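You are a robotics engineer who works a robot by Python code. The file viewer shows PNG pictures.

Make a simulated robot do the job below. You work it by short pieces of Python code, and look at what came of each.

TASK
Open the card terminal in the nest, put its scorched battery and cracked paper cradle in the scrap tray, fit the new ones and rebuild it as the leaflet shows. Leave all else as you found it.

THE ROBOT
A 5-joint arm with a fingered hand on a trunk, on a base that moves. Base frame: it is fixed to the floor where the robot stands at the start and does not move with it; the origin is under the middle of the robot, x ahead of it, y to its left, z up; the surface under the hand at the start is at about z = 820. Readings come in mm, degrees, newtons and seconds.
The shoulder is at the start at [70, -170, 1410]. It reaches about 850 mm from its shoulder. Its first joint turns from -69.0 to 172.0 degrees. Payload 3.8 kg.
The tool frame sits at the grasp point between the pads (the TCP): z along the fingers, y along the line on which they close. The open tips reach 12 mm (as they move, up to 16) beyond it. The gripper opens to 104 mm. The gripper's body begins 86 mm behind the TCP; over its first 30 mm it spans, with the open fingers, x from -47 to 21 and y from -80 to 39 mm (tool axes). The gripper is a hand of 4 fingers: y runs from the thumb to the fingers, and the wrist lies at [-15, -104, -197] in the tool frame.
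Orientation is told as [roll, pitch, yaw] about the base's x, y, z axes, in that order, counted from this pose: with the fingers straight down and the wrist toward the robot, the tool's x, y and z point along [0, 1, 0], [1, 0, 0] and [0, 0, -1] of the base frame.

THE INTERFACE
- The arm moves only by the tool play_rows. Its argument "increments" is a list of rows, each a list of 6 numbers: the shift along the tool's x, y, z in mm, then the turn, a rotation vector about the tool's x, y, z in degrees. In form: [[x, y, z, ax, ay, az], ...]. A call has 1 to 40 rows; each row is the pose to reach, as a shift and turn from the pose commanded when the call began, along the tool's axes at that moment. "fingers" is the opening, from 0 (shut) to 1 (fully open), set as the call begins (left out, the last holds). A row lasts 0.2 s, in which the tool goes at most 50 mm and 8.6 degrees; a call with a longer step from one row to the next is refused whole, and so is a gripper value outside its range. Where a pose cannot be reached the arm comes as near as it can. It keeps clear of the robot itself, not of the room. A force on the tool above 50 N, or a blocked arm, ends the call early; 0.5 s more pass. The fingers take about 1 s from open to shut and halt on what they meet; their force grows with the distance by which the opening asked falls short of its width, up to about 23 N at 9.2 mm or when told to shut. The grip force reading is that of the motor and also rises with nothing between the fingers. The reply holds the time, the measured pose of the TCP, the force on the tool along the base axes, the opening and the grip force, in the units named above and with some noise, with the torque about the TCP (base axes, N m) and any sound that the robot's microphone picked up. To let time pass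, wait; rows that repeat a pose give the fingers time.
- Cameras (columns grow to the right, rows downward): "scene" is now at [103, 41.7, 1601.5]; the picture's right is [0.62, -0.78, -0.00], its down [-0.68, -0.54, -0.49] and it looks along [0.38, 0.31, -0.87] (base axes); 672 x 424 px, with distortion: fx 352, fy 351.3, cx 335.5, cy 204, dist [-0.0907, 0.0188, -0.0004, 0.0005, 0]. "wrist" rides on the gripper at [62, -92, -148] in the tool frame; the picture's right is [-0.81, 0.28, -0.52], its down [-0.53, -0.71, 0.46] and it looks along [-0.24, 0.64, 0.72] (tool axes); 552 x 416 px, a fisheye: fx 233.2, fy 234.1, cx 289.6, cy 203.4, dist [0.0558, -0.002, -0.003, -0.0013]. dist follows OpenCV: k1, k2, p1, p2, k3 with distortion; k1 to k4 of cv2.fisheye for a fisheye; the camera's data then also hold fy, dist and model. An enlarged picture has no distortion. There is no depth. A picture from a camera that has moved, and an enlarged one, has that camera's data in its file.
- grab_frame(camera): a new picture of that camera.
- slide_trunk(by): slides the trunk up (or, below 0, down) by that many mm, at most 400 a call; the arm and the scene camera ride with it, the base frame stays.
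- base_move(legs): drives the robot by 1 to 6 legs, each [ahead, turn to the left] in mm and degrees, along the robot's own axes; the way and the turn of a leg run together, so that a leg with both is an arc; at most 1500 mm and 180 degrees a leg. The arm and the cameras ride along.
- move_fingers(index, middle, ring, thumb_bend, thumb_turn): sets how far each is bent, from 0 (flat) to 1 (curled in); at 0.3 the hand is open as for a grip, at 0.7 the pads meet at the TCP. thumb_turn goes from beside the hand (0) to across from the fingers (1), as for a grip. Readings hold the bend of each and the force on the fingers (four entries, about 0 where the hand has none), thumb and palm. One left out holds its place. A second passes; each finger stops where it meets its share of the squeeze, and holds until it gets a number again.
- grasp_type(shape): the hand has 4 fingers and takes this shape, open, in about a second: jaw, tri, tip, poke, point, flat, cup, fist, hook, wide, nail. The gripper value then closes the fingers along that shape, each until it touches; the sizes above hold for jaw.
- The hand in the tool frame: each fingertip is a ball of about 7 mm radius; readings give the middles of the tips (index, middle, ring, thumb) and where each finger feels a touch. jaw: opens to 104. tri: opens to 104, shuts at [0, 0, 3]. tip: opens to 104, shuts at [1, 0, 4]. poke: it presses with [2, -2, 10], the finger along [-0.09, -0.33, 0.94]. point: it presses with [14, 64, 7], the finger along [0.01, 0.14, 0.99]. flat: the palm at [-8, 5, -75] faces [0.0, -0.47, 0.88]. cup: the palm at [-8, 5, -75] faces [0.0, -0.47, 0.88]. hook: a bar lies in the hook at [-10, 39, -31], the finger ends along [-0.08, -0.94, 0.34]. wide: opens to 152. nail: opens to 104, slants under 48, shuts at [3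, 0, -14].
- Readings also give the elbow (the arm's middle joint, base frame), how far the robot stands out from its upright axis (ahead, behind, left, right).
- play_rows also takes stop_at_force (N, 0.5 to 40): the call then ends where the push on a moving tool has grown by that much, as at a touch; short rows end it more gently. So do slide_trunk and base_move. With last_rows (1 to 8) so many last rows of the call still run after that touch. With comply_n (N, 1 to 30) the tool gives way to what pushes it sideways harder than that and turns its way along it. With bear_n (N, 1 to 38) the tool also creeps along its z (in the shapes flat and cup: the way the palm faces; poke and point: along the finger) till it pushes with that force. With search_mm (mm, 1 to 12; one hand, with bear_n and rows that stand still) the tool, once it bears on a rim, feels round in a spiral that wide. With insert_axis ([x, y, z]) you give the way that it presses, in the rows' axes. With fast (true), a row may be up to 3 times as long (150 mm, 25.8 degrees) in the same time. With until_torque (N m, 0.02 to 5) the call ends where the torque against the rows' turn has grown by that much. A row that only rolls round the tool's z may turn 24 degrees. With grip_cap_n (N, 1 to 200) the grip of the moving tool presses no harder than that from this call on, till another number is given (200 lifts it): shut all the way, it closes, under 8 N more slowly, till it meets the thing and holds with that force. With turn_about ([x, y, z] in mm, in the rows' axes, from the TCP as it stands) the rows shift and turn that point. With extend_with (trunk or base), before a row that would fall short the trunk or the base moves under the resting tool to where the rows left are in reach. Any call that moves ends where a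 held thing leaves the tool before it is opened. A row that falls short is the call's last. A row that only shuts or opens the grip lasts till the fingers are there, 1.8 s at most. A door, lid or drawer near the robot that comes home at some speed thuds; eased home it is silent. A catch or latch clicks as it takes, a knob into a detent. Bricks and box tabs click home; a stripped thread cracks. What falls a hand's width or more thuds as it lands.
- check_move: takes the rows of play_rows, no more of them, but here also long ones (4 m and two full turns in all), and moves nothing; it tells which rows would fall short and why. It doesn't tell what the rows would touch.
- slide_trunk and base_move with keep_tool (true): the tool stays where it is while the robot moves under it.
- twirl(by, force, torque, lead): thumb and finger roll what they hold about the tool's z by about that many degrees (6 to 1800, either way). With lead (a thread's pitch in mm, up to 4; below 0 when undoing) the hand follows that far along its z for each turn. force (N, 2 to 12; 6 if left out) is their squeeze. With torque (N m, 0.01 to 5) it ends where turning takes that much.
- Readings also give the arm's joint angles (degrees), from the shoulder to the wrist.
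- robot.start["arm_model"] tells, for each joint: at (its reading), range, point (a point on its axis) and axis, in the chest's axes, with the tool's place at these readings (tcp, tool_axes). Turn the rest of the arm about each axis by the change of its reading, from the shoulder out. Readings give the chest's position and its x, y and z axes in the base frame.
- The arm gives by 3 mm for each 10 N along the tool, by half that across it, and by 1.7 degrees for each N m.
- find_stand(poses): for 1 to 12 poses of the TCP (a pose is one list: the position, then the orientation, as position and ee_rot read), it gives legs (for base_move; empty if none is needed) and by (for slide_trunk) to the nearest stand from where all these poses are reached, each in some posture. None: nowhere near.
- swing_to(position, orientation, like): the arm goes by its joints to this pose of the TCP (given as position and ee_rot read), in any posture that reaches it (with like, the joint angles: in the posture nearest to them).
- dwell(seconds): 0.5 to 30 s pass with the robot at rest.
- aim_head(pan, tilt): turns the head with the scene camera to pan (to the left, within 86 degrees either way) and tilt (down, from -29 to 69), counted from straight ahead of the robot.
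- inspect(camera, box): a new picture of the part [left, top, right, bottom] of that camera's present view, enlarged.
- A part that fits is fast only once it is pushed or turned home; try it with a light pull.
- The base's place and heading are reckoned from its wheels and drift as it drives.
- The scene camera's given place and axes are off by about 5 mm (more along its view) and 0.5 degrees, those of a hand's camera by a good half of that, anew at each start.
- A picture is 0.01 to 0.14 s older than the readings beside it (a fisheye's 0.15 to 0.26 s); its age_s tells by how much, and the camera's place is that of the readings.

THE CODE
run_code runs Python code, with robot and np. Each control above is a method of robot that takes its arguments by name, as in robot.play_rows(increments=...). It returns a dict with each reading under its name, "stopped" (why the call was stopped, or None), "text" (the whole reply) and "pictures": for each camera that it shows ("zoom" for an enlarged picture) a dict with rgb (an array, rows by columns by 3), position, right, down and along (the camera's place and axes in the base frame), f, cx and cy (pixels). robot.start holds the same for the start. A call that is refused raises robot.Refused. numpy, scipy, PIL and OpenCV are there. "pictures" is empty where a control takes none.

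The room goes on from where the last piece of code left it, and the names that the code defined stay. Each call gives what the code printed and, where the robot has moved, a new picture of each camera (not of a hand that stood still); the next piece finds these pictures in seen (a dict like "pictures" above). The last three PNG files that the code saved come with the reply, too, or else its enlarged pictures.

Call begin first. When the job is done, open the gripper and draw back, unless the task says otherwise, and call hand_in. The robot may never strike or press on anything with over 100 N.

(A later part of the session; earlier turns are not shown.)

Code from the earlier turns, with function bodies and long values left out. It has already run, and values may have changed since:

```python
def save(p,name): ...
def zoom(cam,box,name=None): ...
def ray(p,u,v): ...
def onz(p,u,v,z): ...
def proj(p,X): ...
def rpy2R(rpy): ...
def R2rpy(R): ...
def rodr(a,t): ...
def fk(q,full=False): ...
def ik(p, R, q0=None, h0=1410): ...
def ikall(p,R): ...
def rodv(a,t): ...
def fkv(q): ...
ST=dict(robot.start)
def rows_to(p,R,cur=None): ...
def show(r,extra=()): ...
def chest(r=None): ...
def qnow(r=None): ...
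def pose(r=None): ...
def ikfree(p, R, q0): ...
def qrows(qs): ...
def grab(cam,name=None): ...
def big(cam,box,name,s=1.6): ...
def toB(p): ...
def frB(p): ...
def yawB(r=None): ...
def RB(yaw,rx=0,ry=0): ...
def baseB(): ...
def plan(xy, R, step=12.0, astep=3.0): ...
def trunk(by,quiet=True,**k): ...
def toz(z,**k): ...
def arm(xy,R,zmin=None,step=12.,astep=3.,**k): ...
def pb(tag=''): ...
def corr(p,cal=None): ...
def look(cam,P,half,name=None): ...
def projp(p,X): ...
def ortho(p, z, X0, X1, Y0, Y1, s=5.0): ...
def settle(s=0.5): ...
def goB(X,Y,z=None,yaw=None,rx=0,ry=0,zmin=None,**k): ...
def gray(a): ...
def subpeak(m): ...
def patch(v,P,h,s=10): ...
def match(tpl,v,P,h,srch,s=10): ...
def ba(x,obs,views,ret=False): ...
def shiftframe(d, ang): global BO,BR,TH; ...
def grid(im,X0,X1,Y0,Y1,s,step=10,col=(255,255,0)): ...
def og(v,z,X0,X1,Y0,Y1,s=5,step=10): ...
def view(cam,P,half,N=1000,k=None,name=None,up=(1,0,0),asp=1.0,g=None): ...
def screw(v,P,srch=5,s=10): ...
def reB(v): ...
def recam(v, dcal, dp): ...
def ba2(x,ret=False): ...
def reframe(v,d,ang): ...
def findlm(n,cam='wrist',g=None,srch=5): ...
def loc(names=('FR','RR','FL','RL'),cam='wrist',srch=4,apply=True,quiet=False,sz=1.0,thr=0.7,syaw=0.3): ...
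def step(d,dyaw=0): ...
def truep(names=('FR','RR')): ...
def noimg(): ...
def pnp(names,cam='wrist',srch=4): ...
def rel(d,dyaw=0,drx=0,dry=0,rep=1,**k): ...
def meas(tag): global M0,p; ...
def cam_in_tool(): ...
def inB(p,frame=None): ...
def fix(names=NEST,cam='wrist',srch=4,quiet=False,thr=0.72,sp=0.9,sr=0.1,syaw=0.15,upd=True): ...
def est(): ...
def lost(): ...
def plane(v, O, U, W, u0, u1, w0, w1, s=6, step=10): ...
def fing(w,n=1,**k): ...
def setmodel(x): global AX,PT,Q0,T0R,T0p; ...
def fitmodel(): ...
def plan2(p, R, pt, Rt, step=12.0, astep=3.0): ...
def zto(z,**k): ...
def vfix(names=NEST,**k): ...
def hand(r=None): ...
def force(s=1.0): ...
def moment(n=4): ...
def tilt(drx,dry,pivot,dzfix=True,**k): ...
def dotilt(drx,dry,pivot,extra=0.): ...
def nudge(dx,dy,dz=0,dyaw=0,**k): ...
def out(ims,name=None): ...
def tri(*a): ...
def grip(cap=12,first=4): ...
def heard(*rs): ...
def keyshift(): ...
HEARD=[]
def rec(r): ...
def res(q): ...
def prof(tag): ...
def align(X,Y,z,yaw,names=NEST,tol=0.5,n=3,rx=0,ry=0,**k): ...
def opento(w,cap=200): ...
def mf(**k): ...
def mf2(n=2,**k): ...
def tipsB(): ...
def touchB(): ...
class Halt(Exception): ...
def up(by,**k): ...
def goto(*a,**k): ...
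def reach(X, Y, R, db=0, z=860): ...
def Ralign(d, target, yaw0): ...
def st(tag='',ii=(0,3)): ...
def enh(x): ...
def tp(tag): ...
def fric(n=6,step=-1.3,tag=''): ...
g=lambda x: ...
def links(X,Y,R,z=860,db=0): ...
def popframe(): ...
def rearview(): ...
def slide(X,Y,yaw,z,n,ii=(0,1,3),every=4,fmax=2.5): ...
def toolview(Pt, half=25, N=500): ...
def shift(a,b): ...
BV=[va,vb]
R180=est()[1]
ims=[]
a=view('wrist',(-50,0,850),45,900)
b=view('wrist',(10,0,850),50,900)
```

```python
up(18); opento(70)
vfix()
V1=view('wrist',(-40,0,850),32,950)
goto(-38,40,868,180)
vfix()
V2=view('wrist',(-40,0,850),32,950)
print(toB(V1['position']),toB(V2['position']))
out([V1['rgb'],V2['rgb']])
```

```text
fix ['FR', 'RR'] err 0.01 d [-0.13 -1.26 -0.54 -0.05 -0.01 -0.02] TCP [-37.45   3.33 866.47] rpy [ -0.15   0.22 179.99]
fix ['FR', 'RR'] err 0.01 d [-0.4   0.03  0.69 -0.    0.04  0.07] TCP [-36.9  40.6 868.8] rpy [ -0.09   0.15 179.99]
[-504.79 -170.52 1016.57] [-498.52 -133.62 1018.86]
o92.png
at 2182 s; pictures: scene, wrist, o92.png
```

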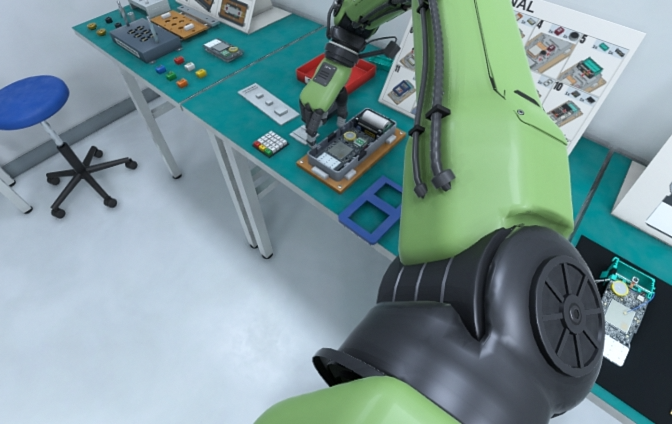

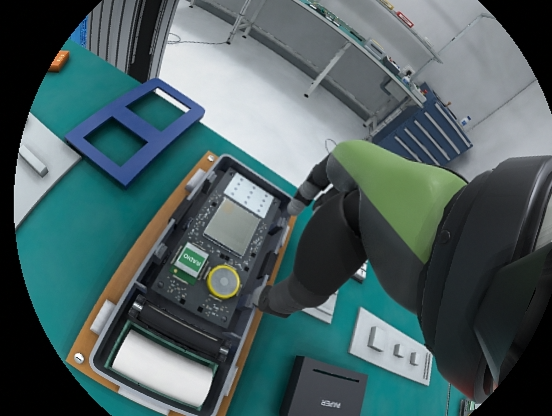

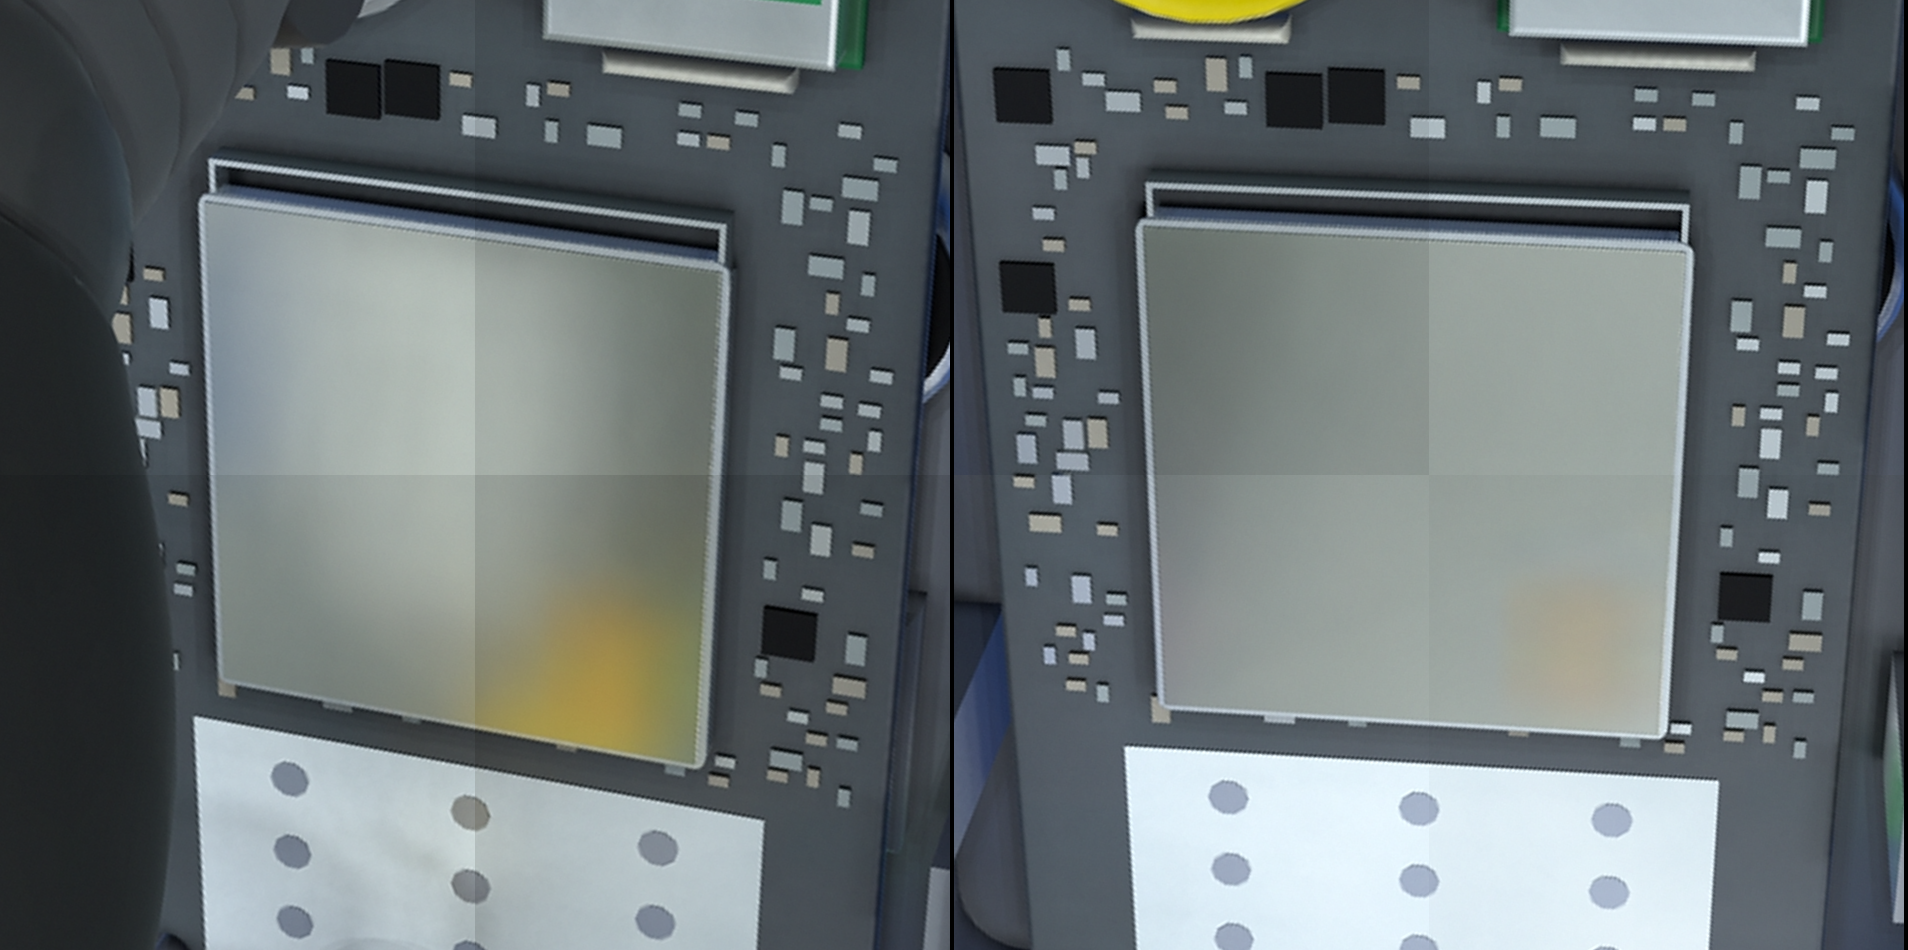

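```python
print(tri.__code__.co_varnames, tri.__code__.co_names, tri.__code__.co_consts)
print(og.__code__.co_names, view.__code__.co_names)
pts={'RL':((203,197),(185,222)),'RR':((725,266),(736,246)),'FR':((703,767),(712,738)),'FL':((219,680),(204,706)),'fRL':((211,160),(194,184)),'fRR':((724,227),(733,206)),'padL':((194,717),(171,746)),'padR':((764,821),(765,781))}
for k,(p,q) in pts.items():
    try: print(k,tri(V1,p,V2,q))
    except Exception as e:
        try: print(k,tri((V1,*p),(V2,*q)))
        except Exception as e2: print(e,e2); break
noimg()
```

```text
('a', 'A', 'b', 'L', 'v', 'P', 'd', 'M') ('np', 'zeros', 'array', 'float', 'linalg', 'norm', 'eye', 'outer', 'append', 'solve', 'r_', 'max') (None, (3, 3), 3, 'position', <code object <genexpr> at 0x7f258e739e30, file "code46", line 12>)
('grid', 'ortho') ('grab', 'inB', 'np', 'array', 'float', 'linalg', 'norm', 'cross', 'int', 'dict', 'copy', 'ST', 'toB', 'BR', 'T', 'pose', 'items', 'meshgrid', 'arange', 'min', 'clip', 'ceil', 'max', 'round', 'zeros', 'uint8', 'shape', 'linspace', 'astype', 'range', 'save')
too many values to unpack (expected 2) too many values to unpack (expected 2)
at 2182 s; pictures: a.png
```

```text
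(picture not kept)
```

```python
for k,(p,q) in pts.items():
    print(k,tri((V1,p),(V2,q)))
print(V1['position'],V2['position'])
print(type(BV), (BV.keys() if isinstance(BV,dict) else len(BV)))
noimg()
```

```text
Traceback (most recent call last):
  File "code161", line 3, in <module>
    print(k,tri((V1,p),(V2,q)))
            ~~~^^^^^^^^^^^^^^^
  File "code46", line 11, in tri
    d=np.array(P,float)-v['position']; d/=np.linalg.norm(d); M=np.eye(3)-np.outer(d,d); A+=M; b+=M@v['position']; L.append((M,v['position']))
      ~~~~~~~~~~~~~~~~~^~~~~~~~~~~~~~
ValueError: operands could not be broadcast together with shapes (2,) (3,)
at 2182 s; pictures: none, as the robot has not moved
```

```python
def ray(v,p):
    fy=v.get('fy',v['f'])
    d=np.array(v['along'])+np.array(v['right'])*(p[0]-v['cx'])/v['f']+np.array(v['down'])*(p[1]-v['cy'])/fy
    return d/np.linalg.norm(d)
def pz(v,p,z):
    d=ray(v,p); o=np.array(v['position']); return o+d*(z-o[2])/d[2]
def tp2(*a):
    return tri(*[(v,np.array(v['position'])+100*ray(v,p)) for v,p in a])
print(V1['position'],V2['position'],V1['f'],V1['cx'])
for k,(p,q) in pts.items():
    print(k,tp2((V1,p),(V2,q)))
print(type(BV), (BV.keys() if isinstance(BV,dict) else len(BV)))
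```

```text
[  53.9   -54.26 1016.06] [  54.59  -16.84 1018.36] 2944.068373695841 474.5
RL [-22.2   18.86 850.17   0.01]
RR [-21.95 -16.78 850.83   0.01]
FR [-59.68 -16.78 850.8    0.05]
FL [-59.92  19.35 850.22   0.06]
fRL [-19.43  18.11 850.29   0.  ]
fRR [-19.54 -16.47 850.2    0.04]
padL [-64.92  22.38 848.26   0.06]
padR [-65.05 -20.7  848.1    0.01]
<class 'list'> 2
at 2182 s; pictures: none, as the robot has not moved
```

```python
goto(-38.6,3.9,866,180)
opento(40)
align(-38.6,3.9,852,180)
print(tipsB().round(1), est()[0])
r=zto(841,stop_at_force=1.5)
print(est()[0],force(0.6),tipsB().round(1),ST['finger forces'])
a=view('wrist',(-40,0,850),35,900)
out([a['rgb']])
```

```text
aligned [-38.92   3.84 852.16] [  -0.     -0.21 -179.99] tries 1
[[-65.6   3.4 866.3]
 [-34.5  12.4 899.4]
 [-31.4  29.  906.9]
 [-10.7   3.2 867.6]] [-38.92   3.84 852.16]
t 2190.8 pos [488.2, 186.7, 842.7] rot [0.0, 0.0, -171.5] F [-0.8, -0.2, 0.9] w 39.9 h 1170.7 q [-61.4, 120.6, 67.9, 66.4, 43.3] stop the force on the tool changed by as much as was asked; the commanded pose is now the measured one
[-38.92   3.84 842.31] [-0.52 -0.07  0.2 ] [[-65.6   3.4 856.4]
 [-34.5  12.4 889.6]
 [-31.4  29.  897.1]
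 [-10.7   3.2 857.7]] [0.0, 0.0, 0.0, 0.0, 0.8, 0.1]
o93.png
at 2191 s; pictures: scene, wrist, o93.png
```

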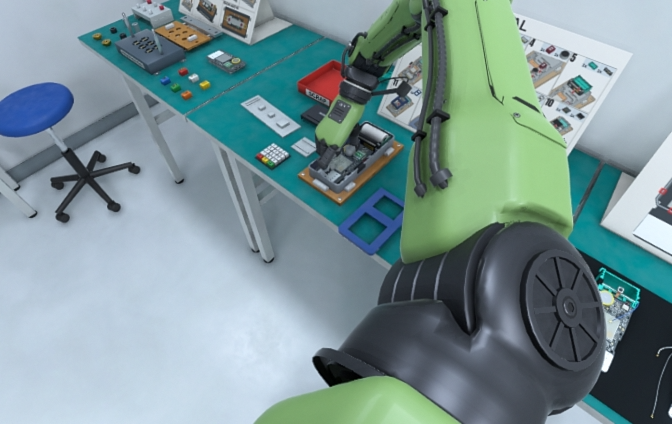

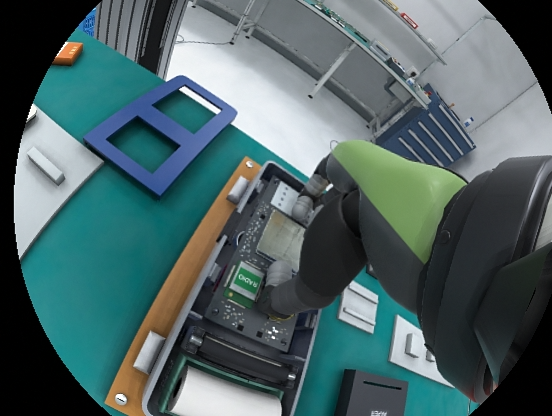

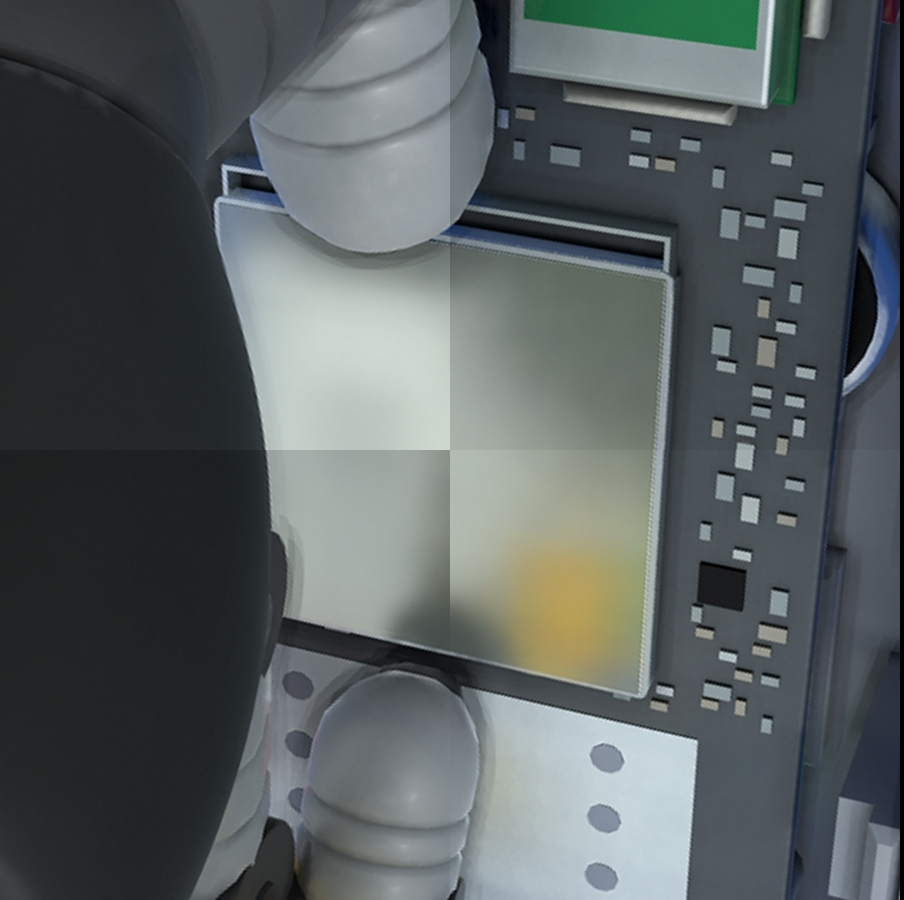

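```python
print(ST['touch'])
ims=[]
for w in (36,33,31):
    r=fing(w/104,3,grip_cap_n=2) if False else opento(w,2)
    print(w,ST['width'],tipsB()[[0,3]].round(1),ST['finger forces'],HEARD[-1:])
    ims.append(view('wrist',(-40,0,850),28,630)['rgb'])
out(ims)
```

```text
[None, None, None, [-0.4, -35.2, -9.3]]
36 36.6 [[-63.5   2.2 856.1]
 [-12.4   3.1 857.1]] [0.1, 0.0, 0.0, 0.0, 0.0, 0.1] [(2174.7, 'heard: pop')]
33 33.2 [[-63.1   1.7 856.3]
 [-13.2   2.7 857.2]] [0.3, 0.1, 0.0, 0.0, 0.3, 0.0] [(2174.7, 'heard: pop')]
31 32.9 [[-63.1   1.7 856.3]
 [-13.2   2.7 857.2]] [2.3, 0.0, 0.1, 0.1, 2.7, 0.0] [(2174.7, 'heard: pop')]
o94.png
at 2195 s; pictures: scene, wrist, o94.png
```

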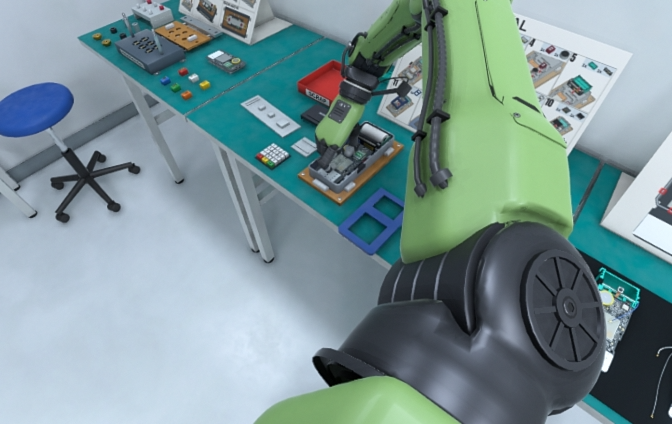

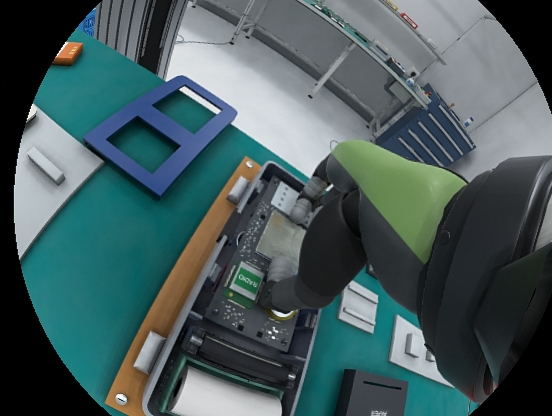

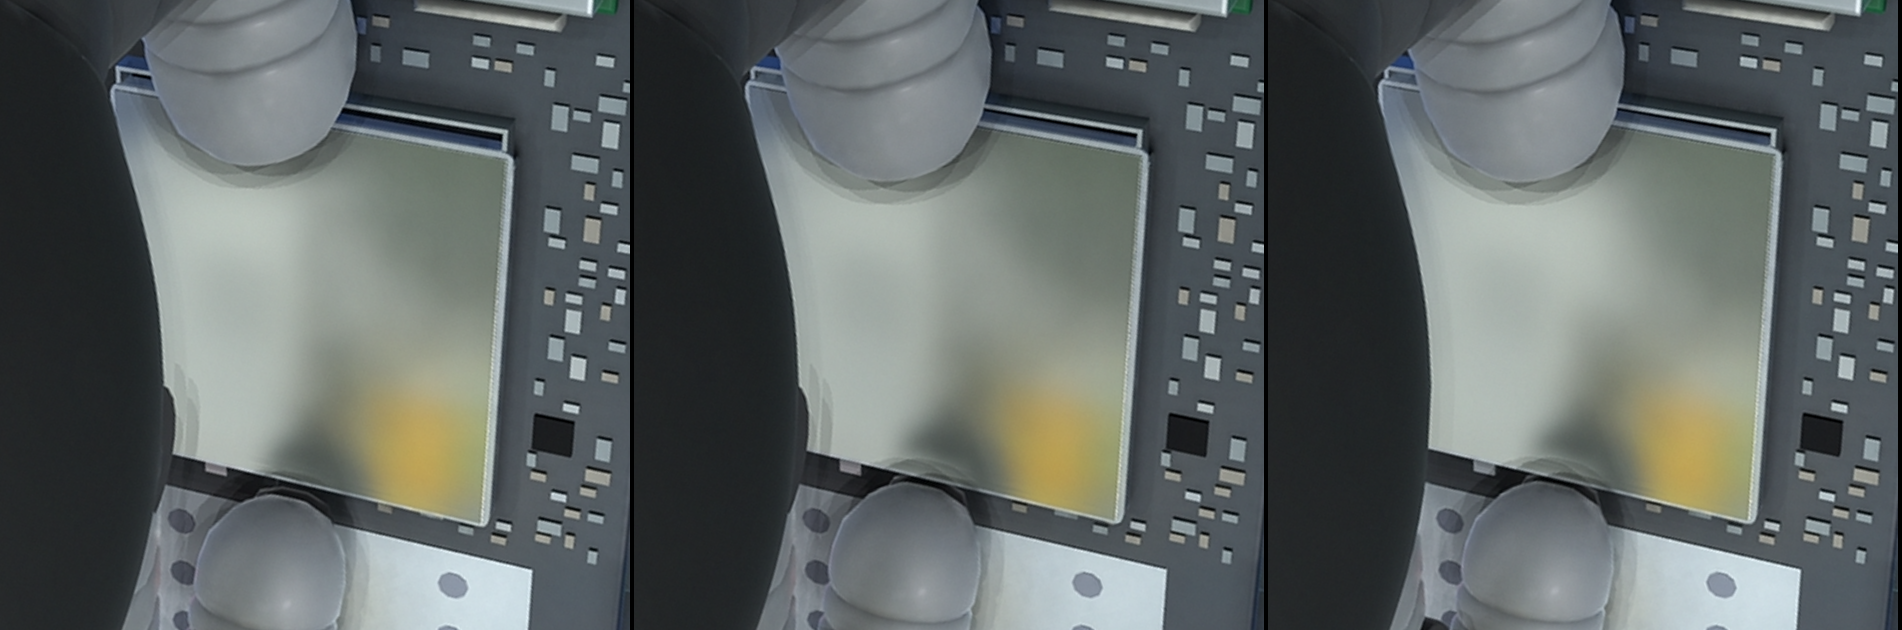

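```python
print(touchB())
ims=[]
for i in range(2):
    nudge(0.9,0); settle(0.5)
    print(est()[0].round(2),force(0.5),tipsB()[[0,3]].round(1),ST['finger forces'],HEARD[-1:])
    v=view('wrist',(-40,0,850),32,900)
    ims.append(og(v,850.3,-64,-12,-26,26,s=12))
ims.append(og(BV[0],850.3,-64,-12,-26,26,s=12))
out(ims)
```

```text
[array([-58.1,   6.7, 850.8]), None, None, array([-20.3,   5.9, 848.6])]
[-38.02   3.84 842.72] [-0.02  0.21 -0.4 ] [[-62.2   1.7 856.7]
 [-13.6   3.  857.6]] [1.9, 0.0, 0.0, 0.1, 1.9, 0.0] [(2174.7, 'heard: pop')]
[-37.12   3.84 843.13] [-0.38 -0.    0.19] [[-61.3   1.7 857.1]
 [-12.7   3.  858. ]] [1.9, 0.1, 0.0, 0.0, 1.9, 0.0] [(2174.7, 'heard: pop')]
o95.png
at 2199 s; pictures: scene, wrist, o95.png
```

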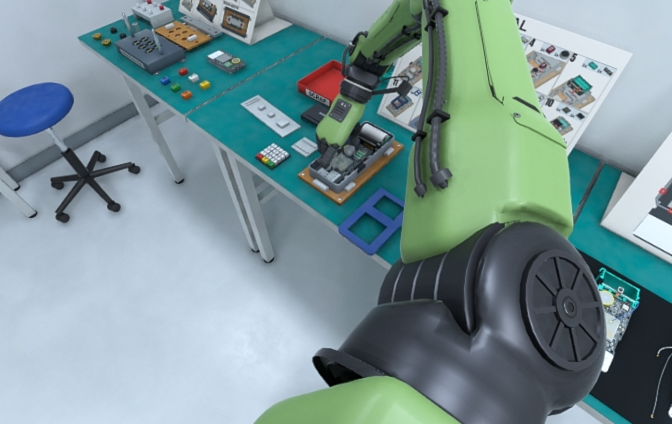

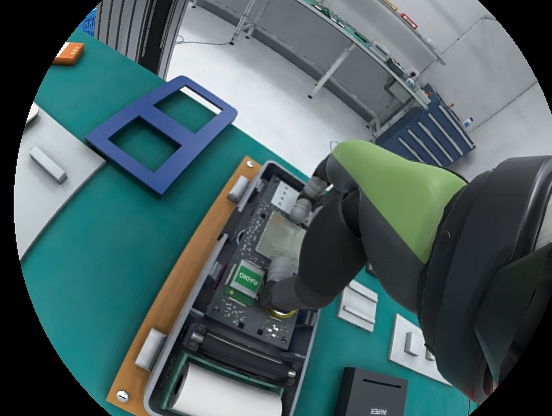

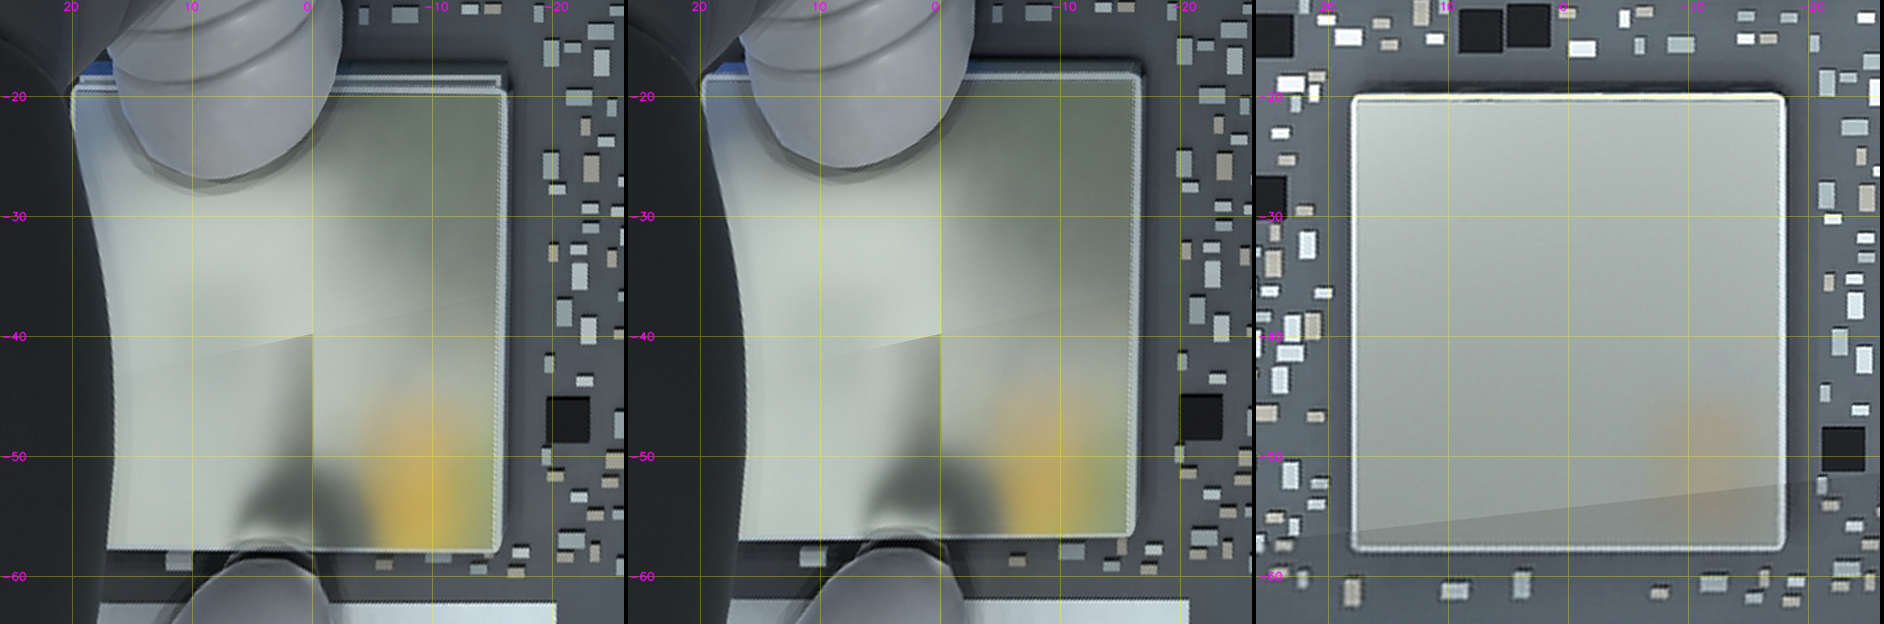

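```python
up(-1.2); settle(0.5); print(est()[0],force(0.5),HEARD[-1:])
opento(38); up(22); opento(70)
goto(-38,40,868,180); vfix()
V3=view('wrist',(-40,0,850),32,950)
out([og(V3,850.3,-66,-12,-26,26,s=12),og(V2,850.3,-66,-12,-26,26,s=12),og(BV[0],850.3,-66,-12,-26,26,s=12)])
print(HEARD[-2:])
```

```text
[-37.12   3.84 841.93] [ 0.21 -0.36  0.82] [(2174.7, 'heard: pop')]
fix ['FR', 'RR'] err 0.02 d [-1.69 -1.77 -0.4  -0.06  0.06  0.  ] TCP [-38.37  39.6  866.71] rpy [ -0.09   0.09 179.98]
o96.png
[(2102.1, 'heard: snap'), (2174.7, 'heard: pop')]
at 2208 s; pictures: scene, wrist, o96.png
```

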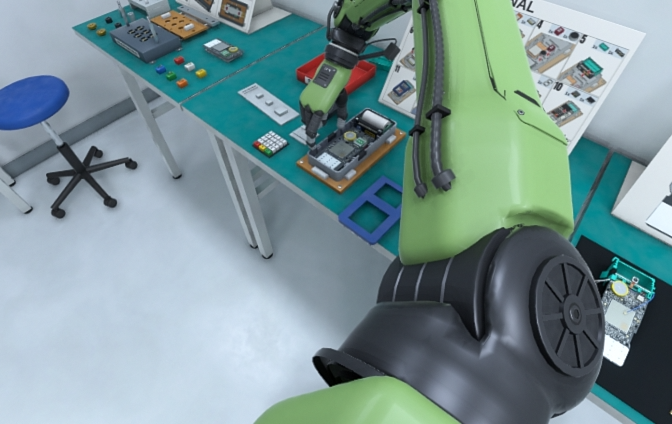

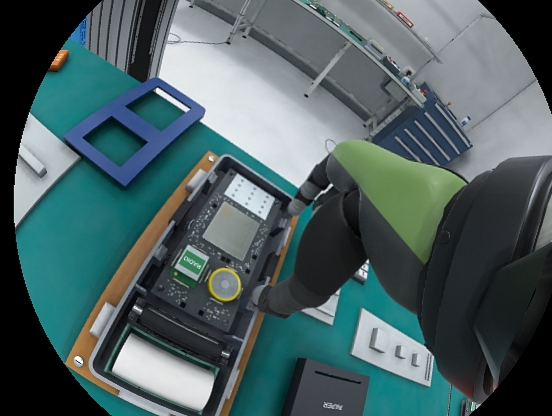

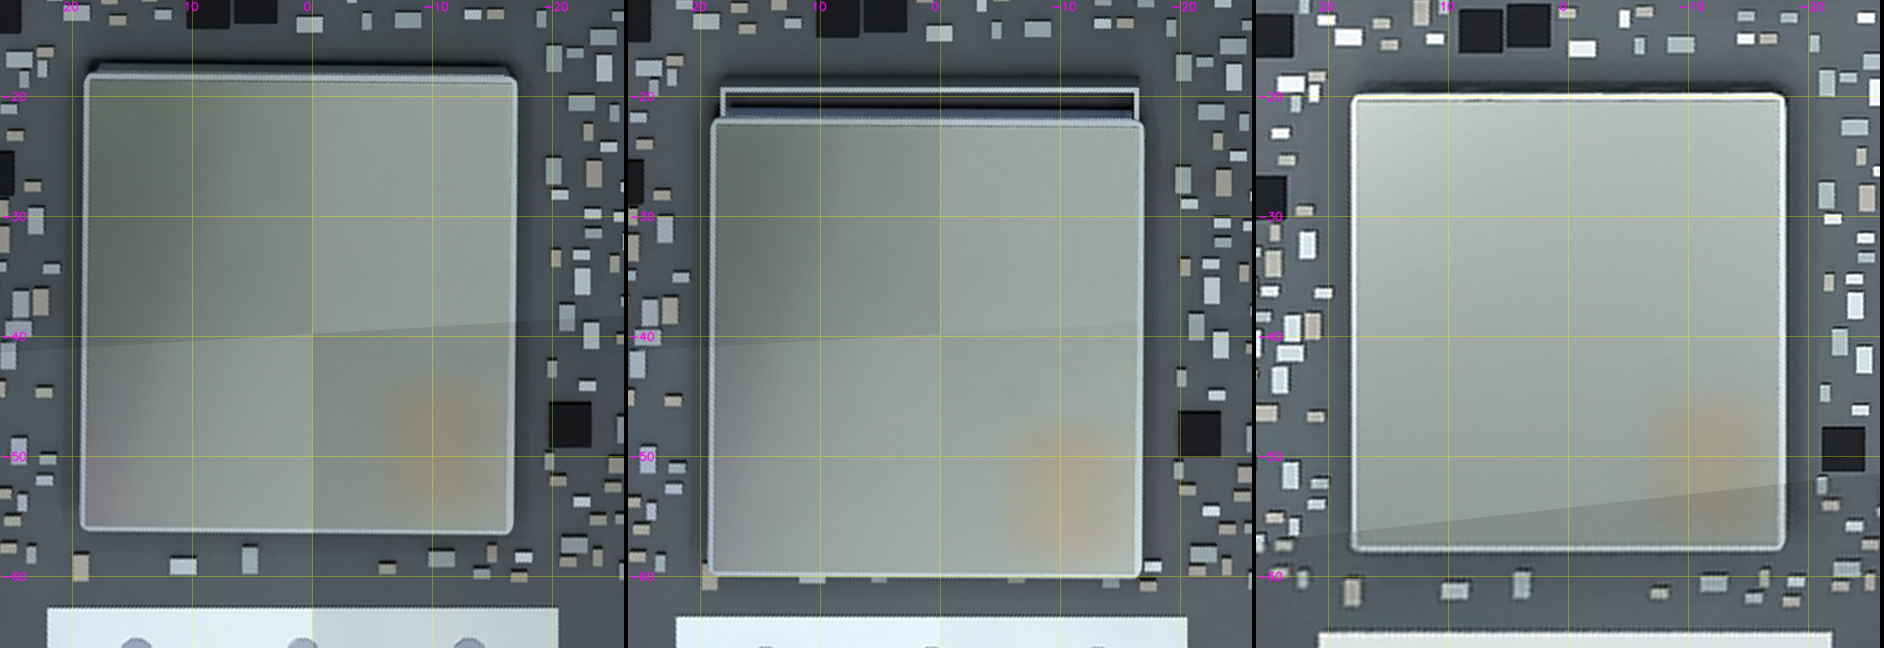

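```python
goto(-39.5,3,875,180)
rec(robot.grasp_type(shape='poke'))
print(tipsB().round(1))
zto(865)
up(-8,stop_at_force=4)
print(est()[0],force(0.5),HEARD[-2:])
up(12)
```

```text
[[-43.9   1.1 870.7]
 [-35.6  11.5 917. ]
 [-32.8  28.  925.8]
 [-40.6  -7.8 913.5]]
   >> 2216.2 heard: snap
t 2216.2 pos [488.9, 186.7, 860.0] rot [0.0, 0.0, -171.3] F [0.5, 0.2, 2.7] w 0.0 h 1189.2 q [-61.4, 120.6, 67.7, 66.5, 43.2] stop the force on the tool changed by as much as was asked; the commanded pose is now the measured one
   !! heard: snap
[-39.5    3.   861.55] [-0.88  0.25  2.08] [(2174.7, 'heard: pop'), (2216.2, 'heard: snap')]
at 2218 s; pictures: scene, wrist
```

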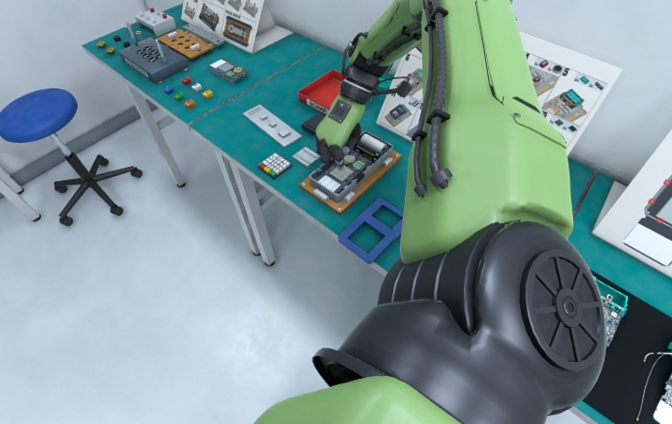

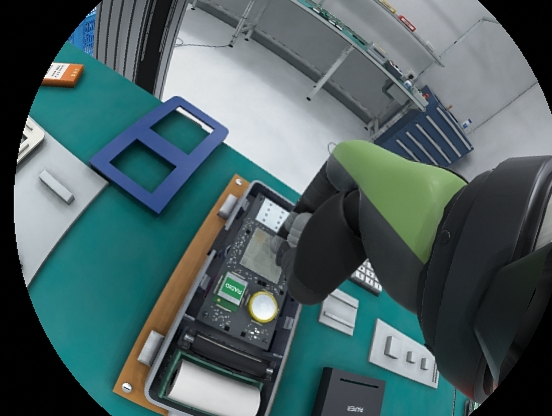

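```python
up(10)
rec(robot.grasp_type(shape='tip')); opento(80)
goto(-60,60,885,180); vfix()
A1=view('wrist',(-25,40,853),22,940); A2=view('wrist',(-25,-40,853),22,940)
print(A1['position'])
out([A1['rgb'],A2['rgb']],'k1.png')
goto(-100,-10,880,150); vfix()
A3=view('wrist',(-25,40,853),22,940); A4=view('wrist',(-25,-40,853),22,940)
print(A3['position'])
out([A3['rgb'],A4['rgb']],'k2.png')
```

```text
fix ['FR', 'FL'] err 0.02 d [-0.73 -0.31  0.54 -0.04  0.05 -0.07] TCP [-59.51  61.23 885.16] rpy [ -0.1    0.13 179.99]
[  32.06    3.75 1034.65]
k1.png
  (fell short, again)
fix ['FR'] err 0.01 d [-0.01 -0.72 -0.19 -0.03 -0.    0.02] TCP [-99.21 -10.96 881.17] rpy [ -0.1    0.25 150.14]
[ -48.65 -106.21 1030.86]
k2.png
at 2234 s; pictures: scene, wrist, k1.png, k2.png
```

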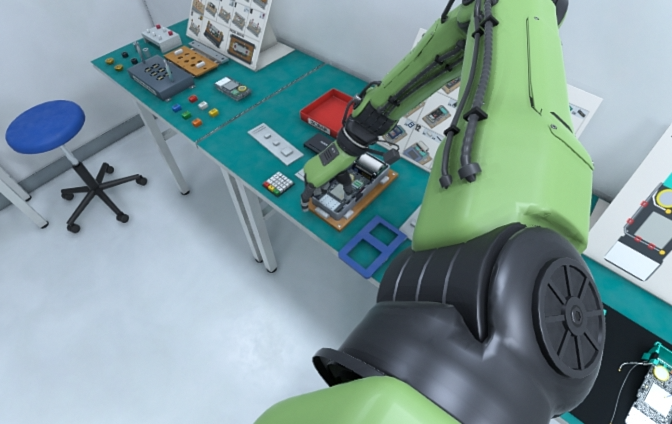

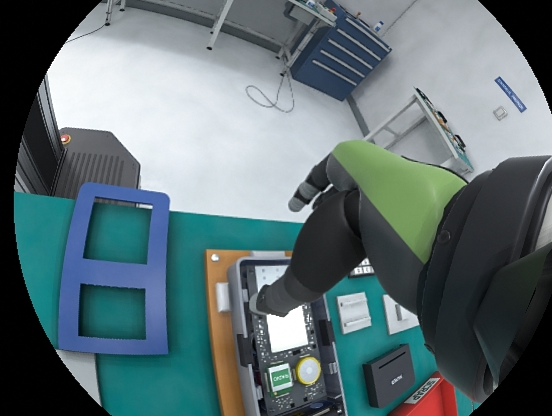

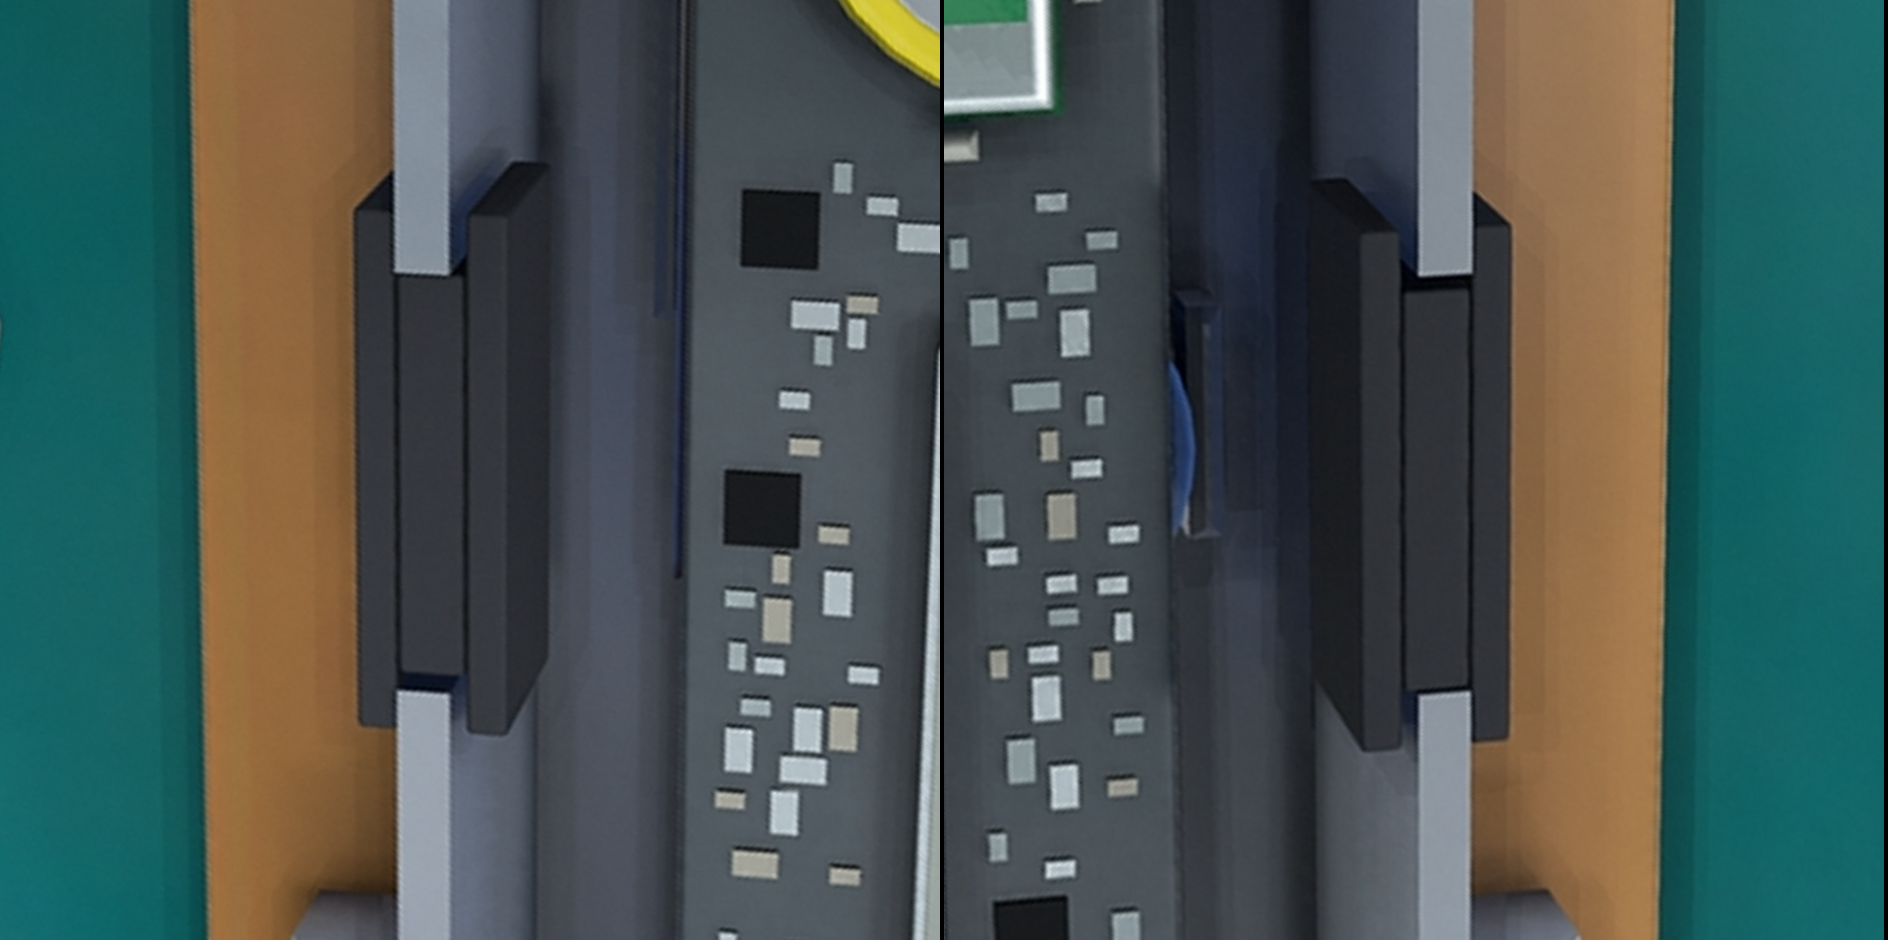

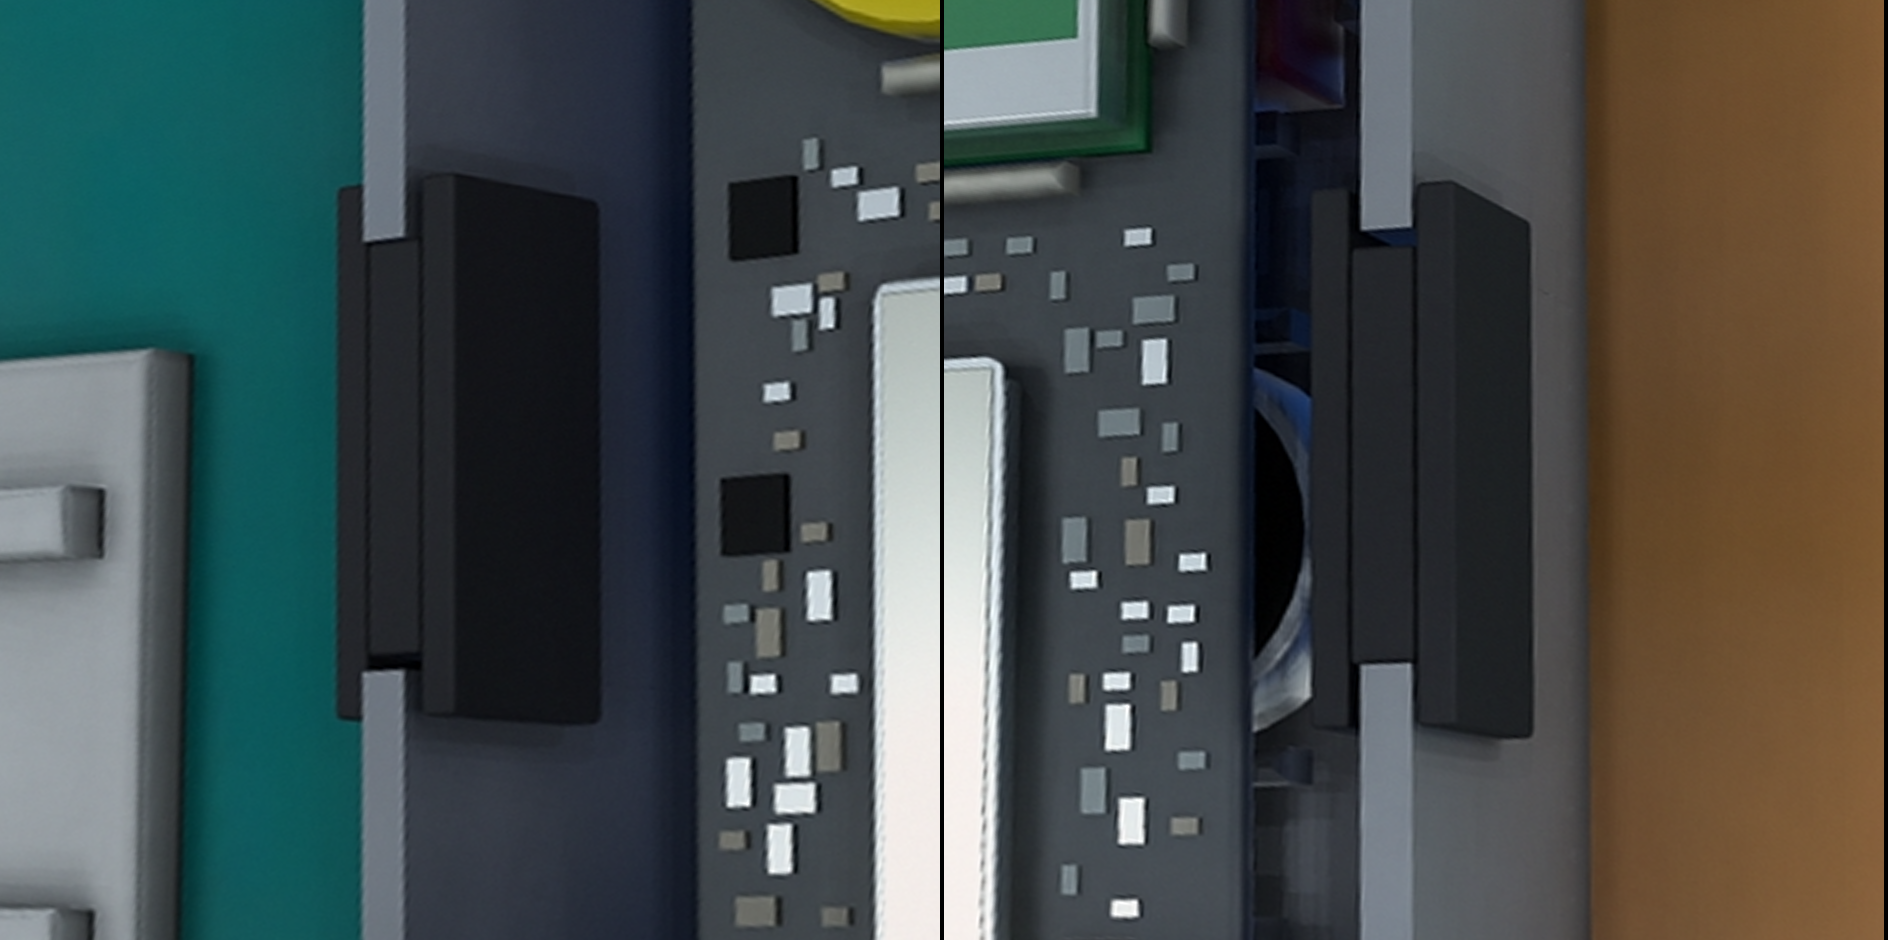

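```python
goto(-90,-120,890,110)
goto(-60,-230,890,90)
B1=view('wrist',(-94,-319,825),42,940)
goto(-110,-250,870,90)
B2=view('wrist',(-94,-319,825),42,940)
print(B1['position'],B2['position'])
out([B1['rgb'],B2['rgb']])
```

```text
  (estimate off) [ 3.73 -0.92 -1.72]
[-119.11 -324.85 1038.26] [-168.76 -341.59 1018.9 ]
o97.png
at 2247 s; pictures: scene, wrist, o97.png
```

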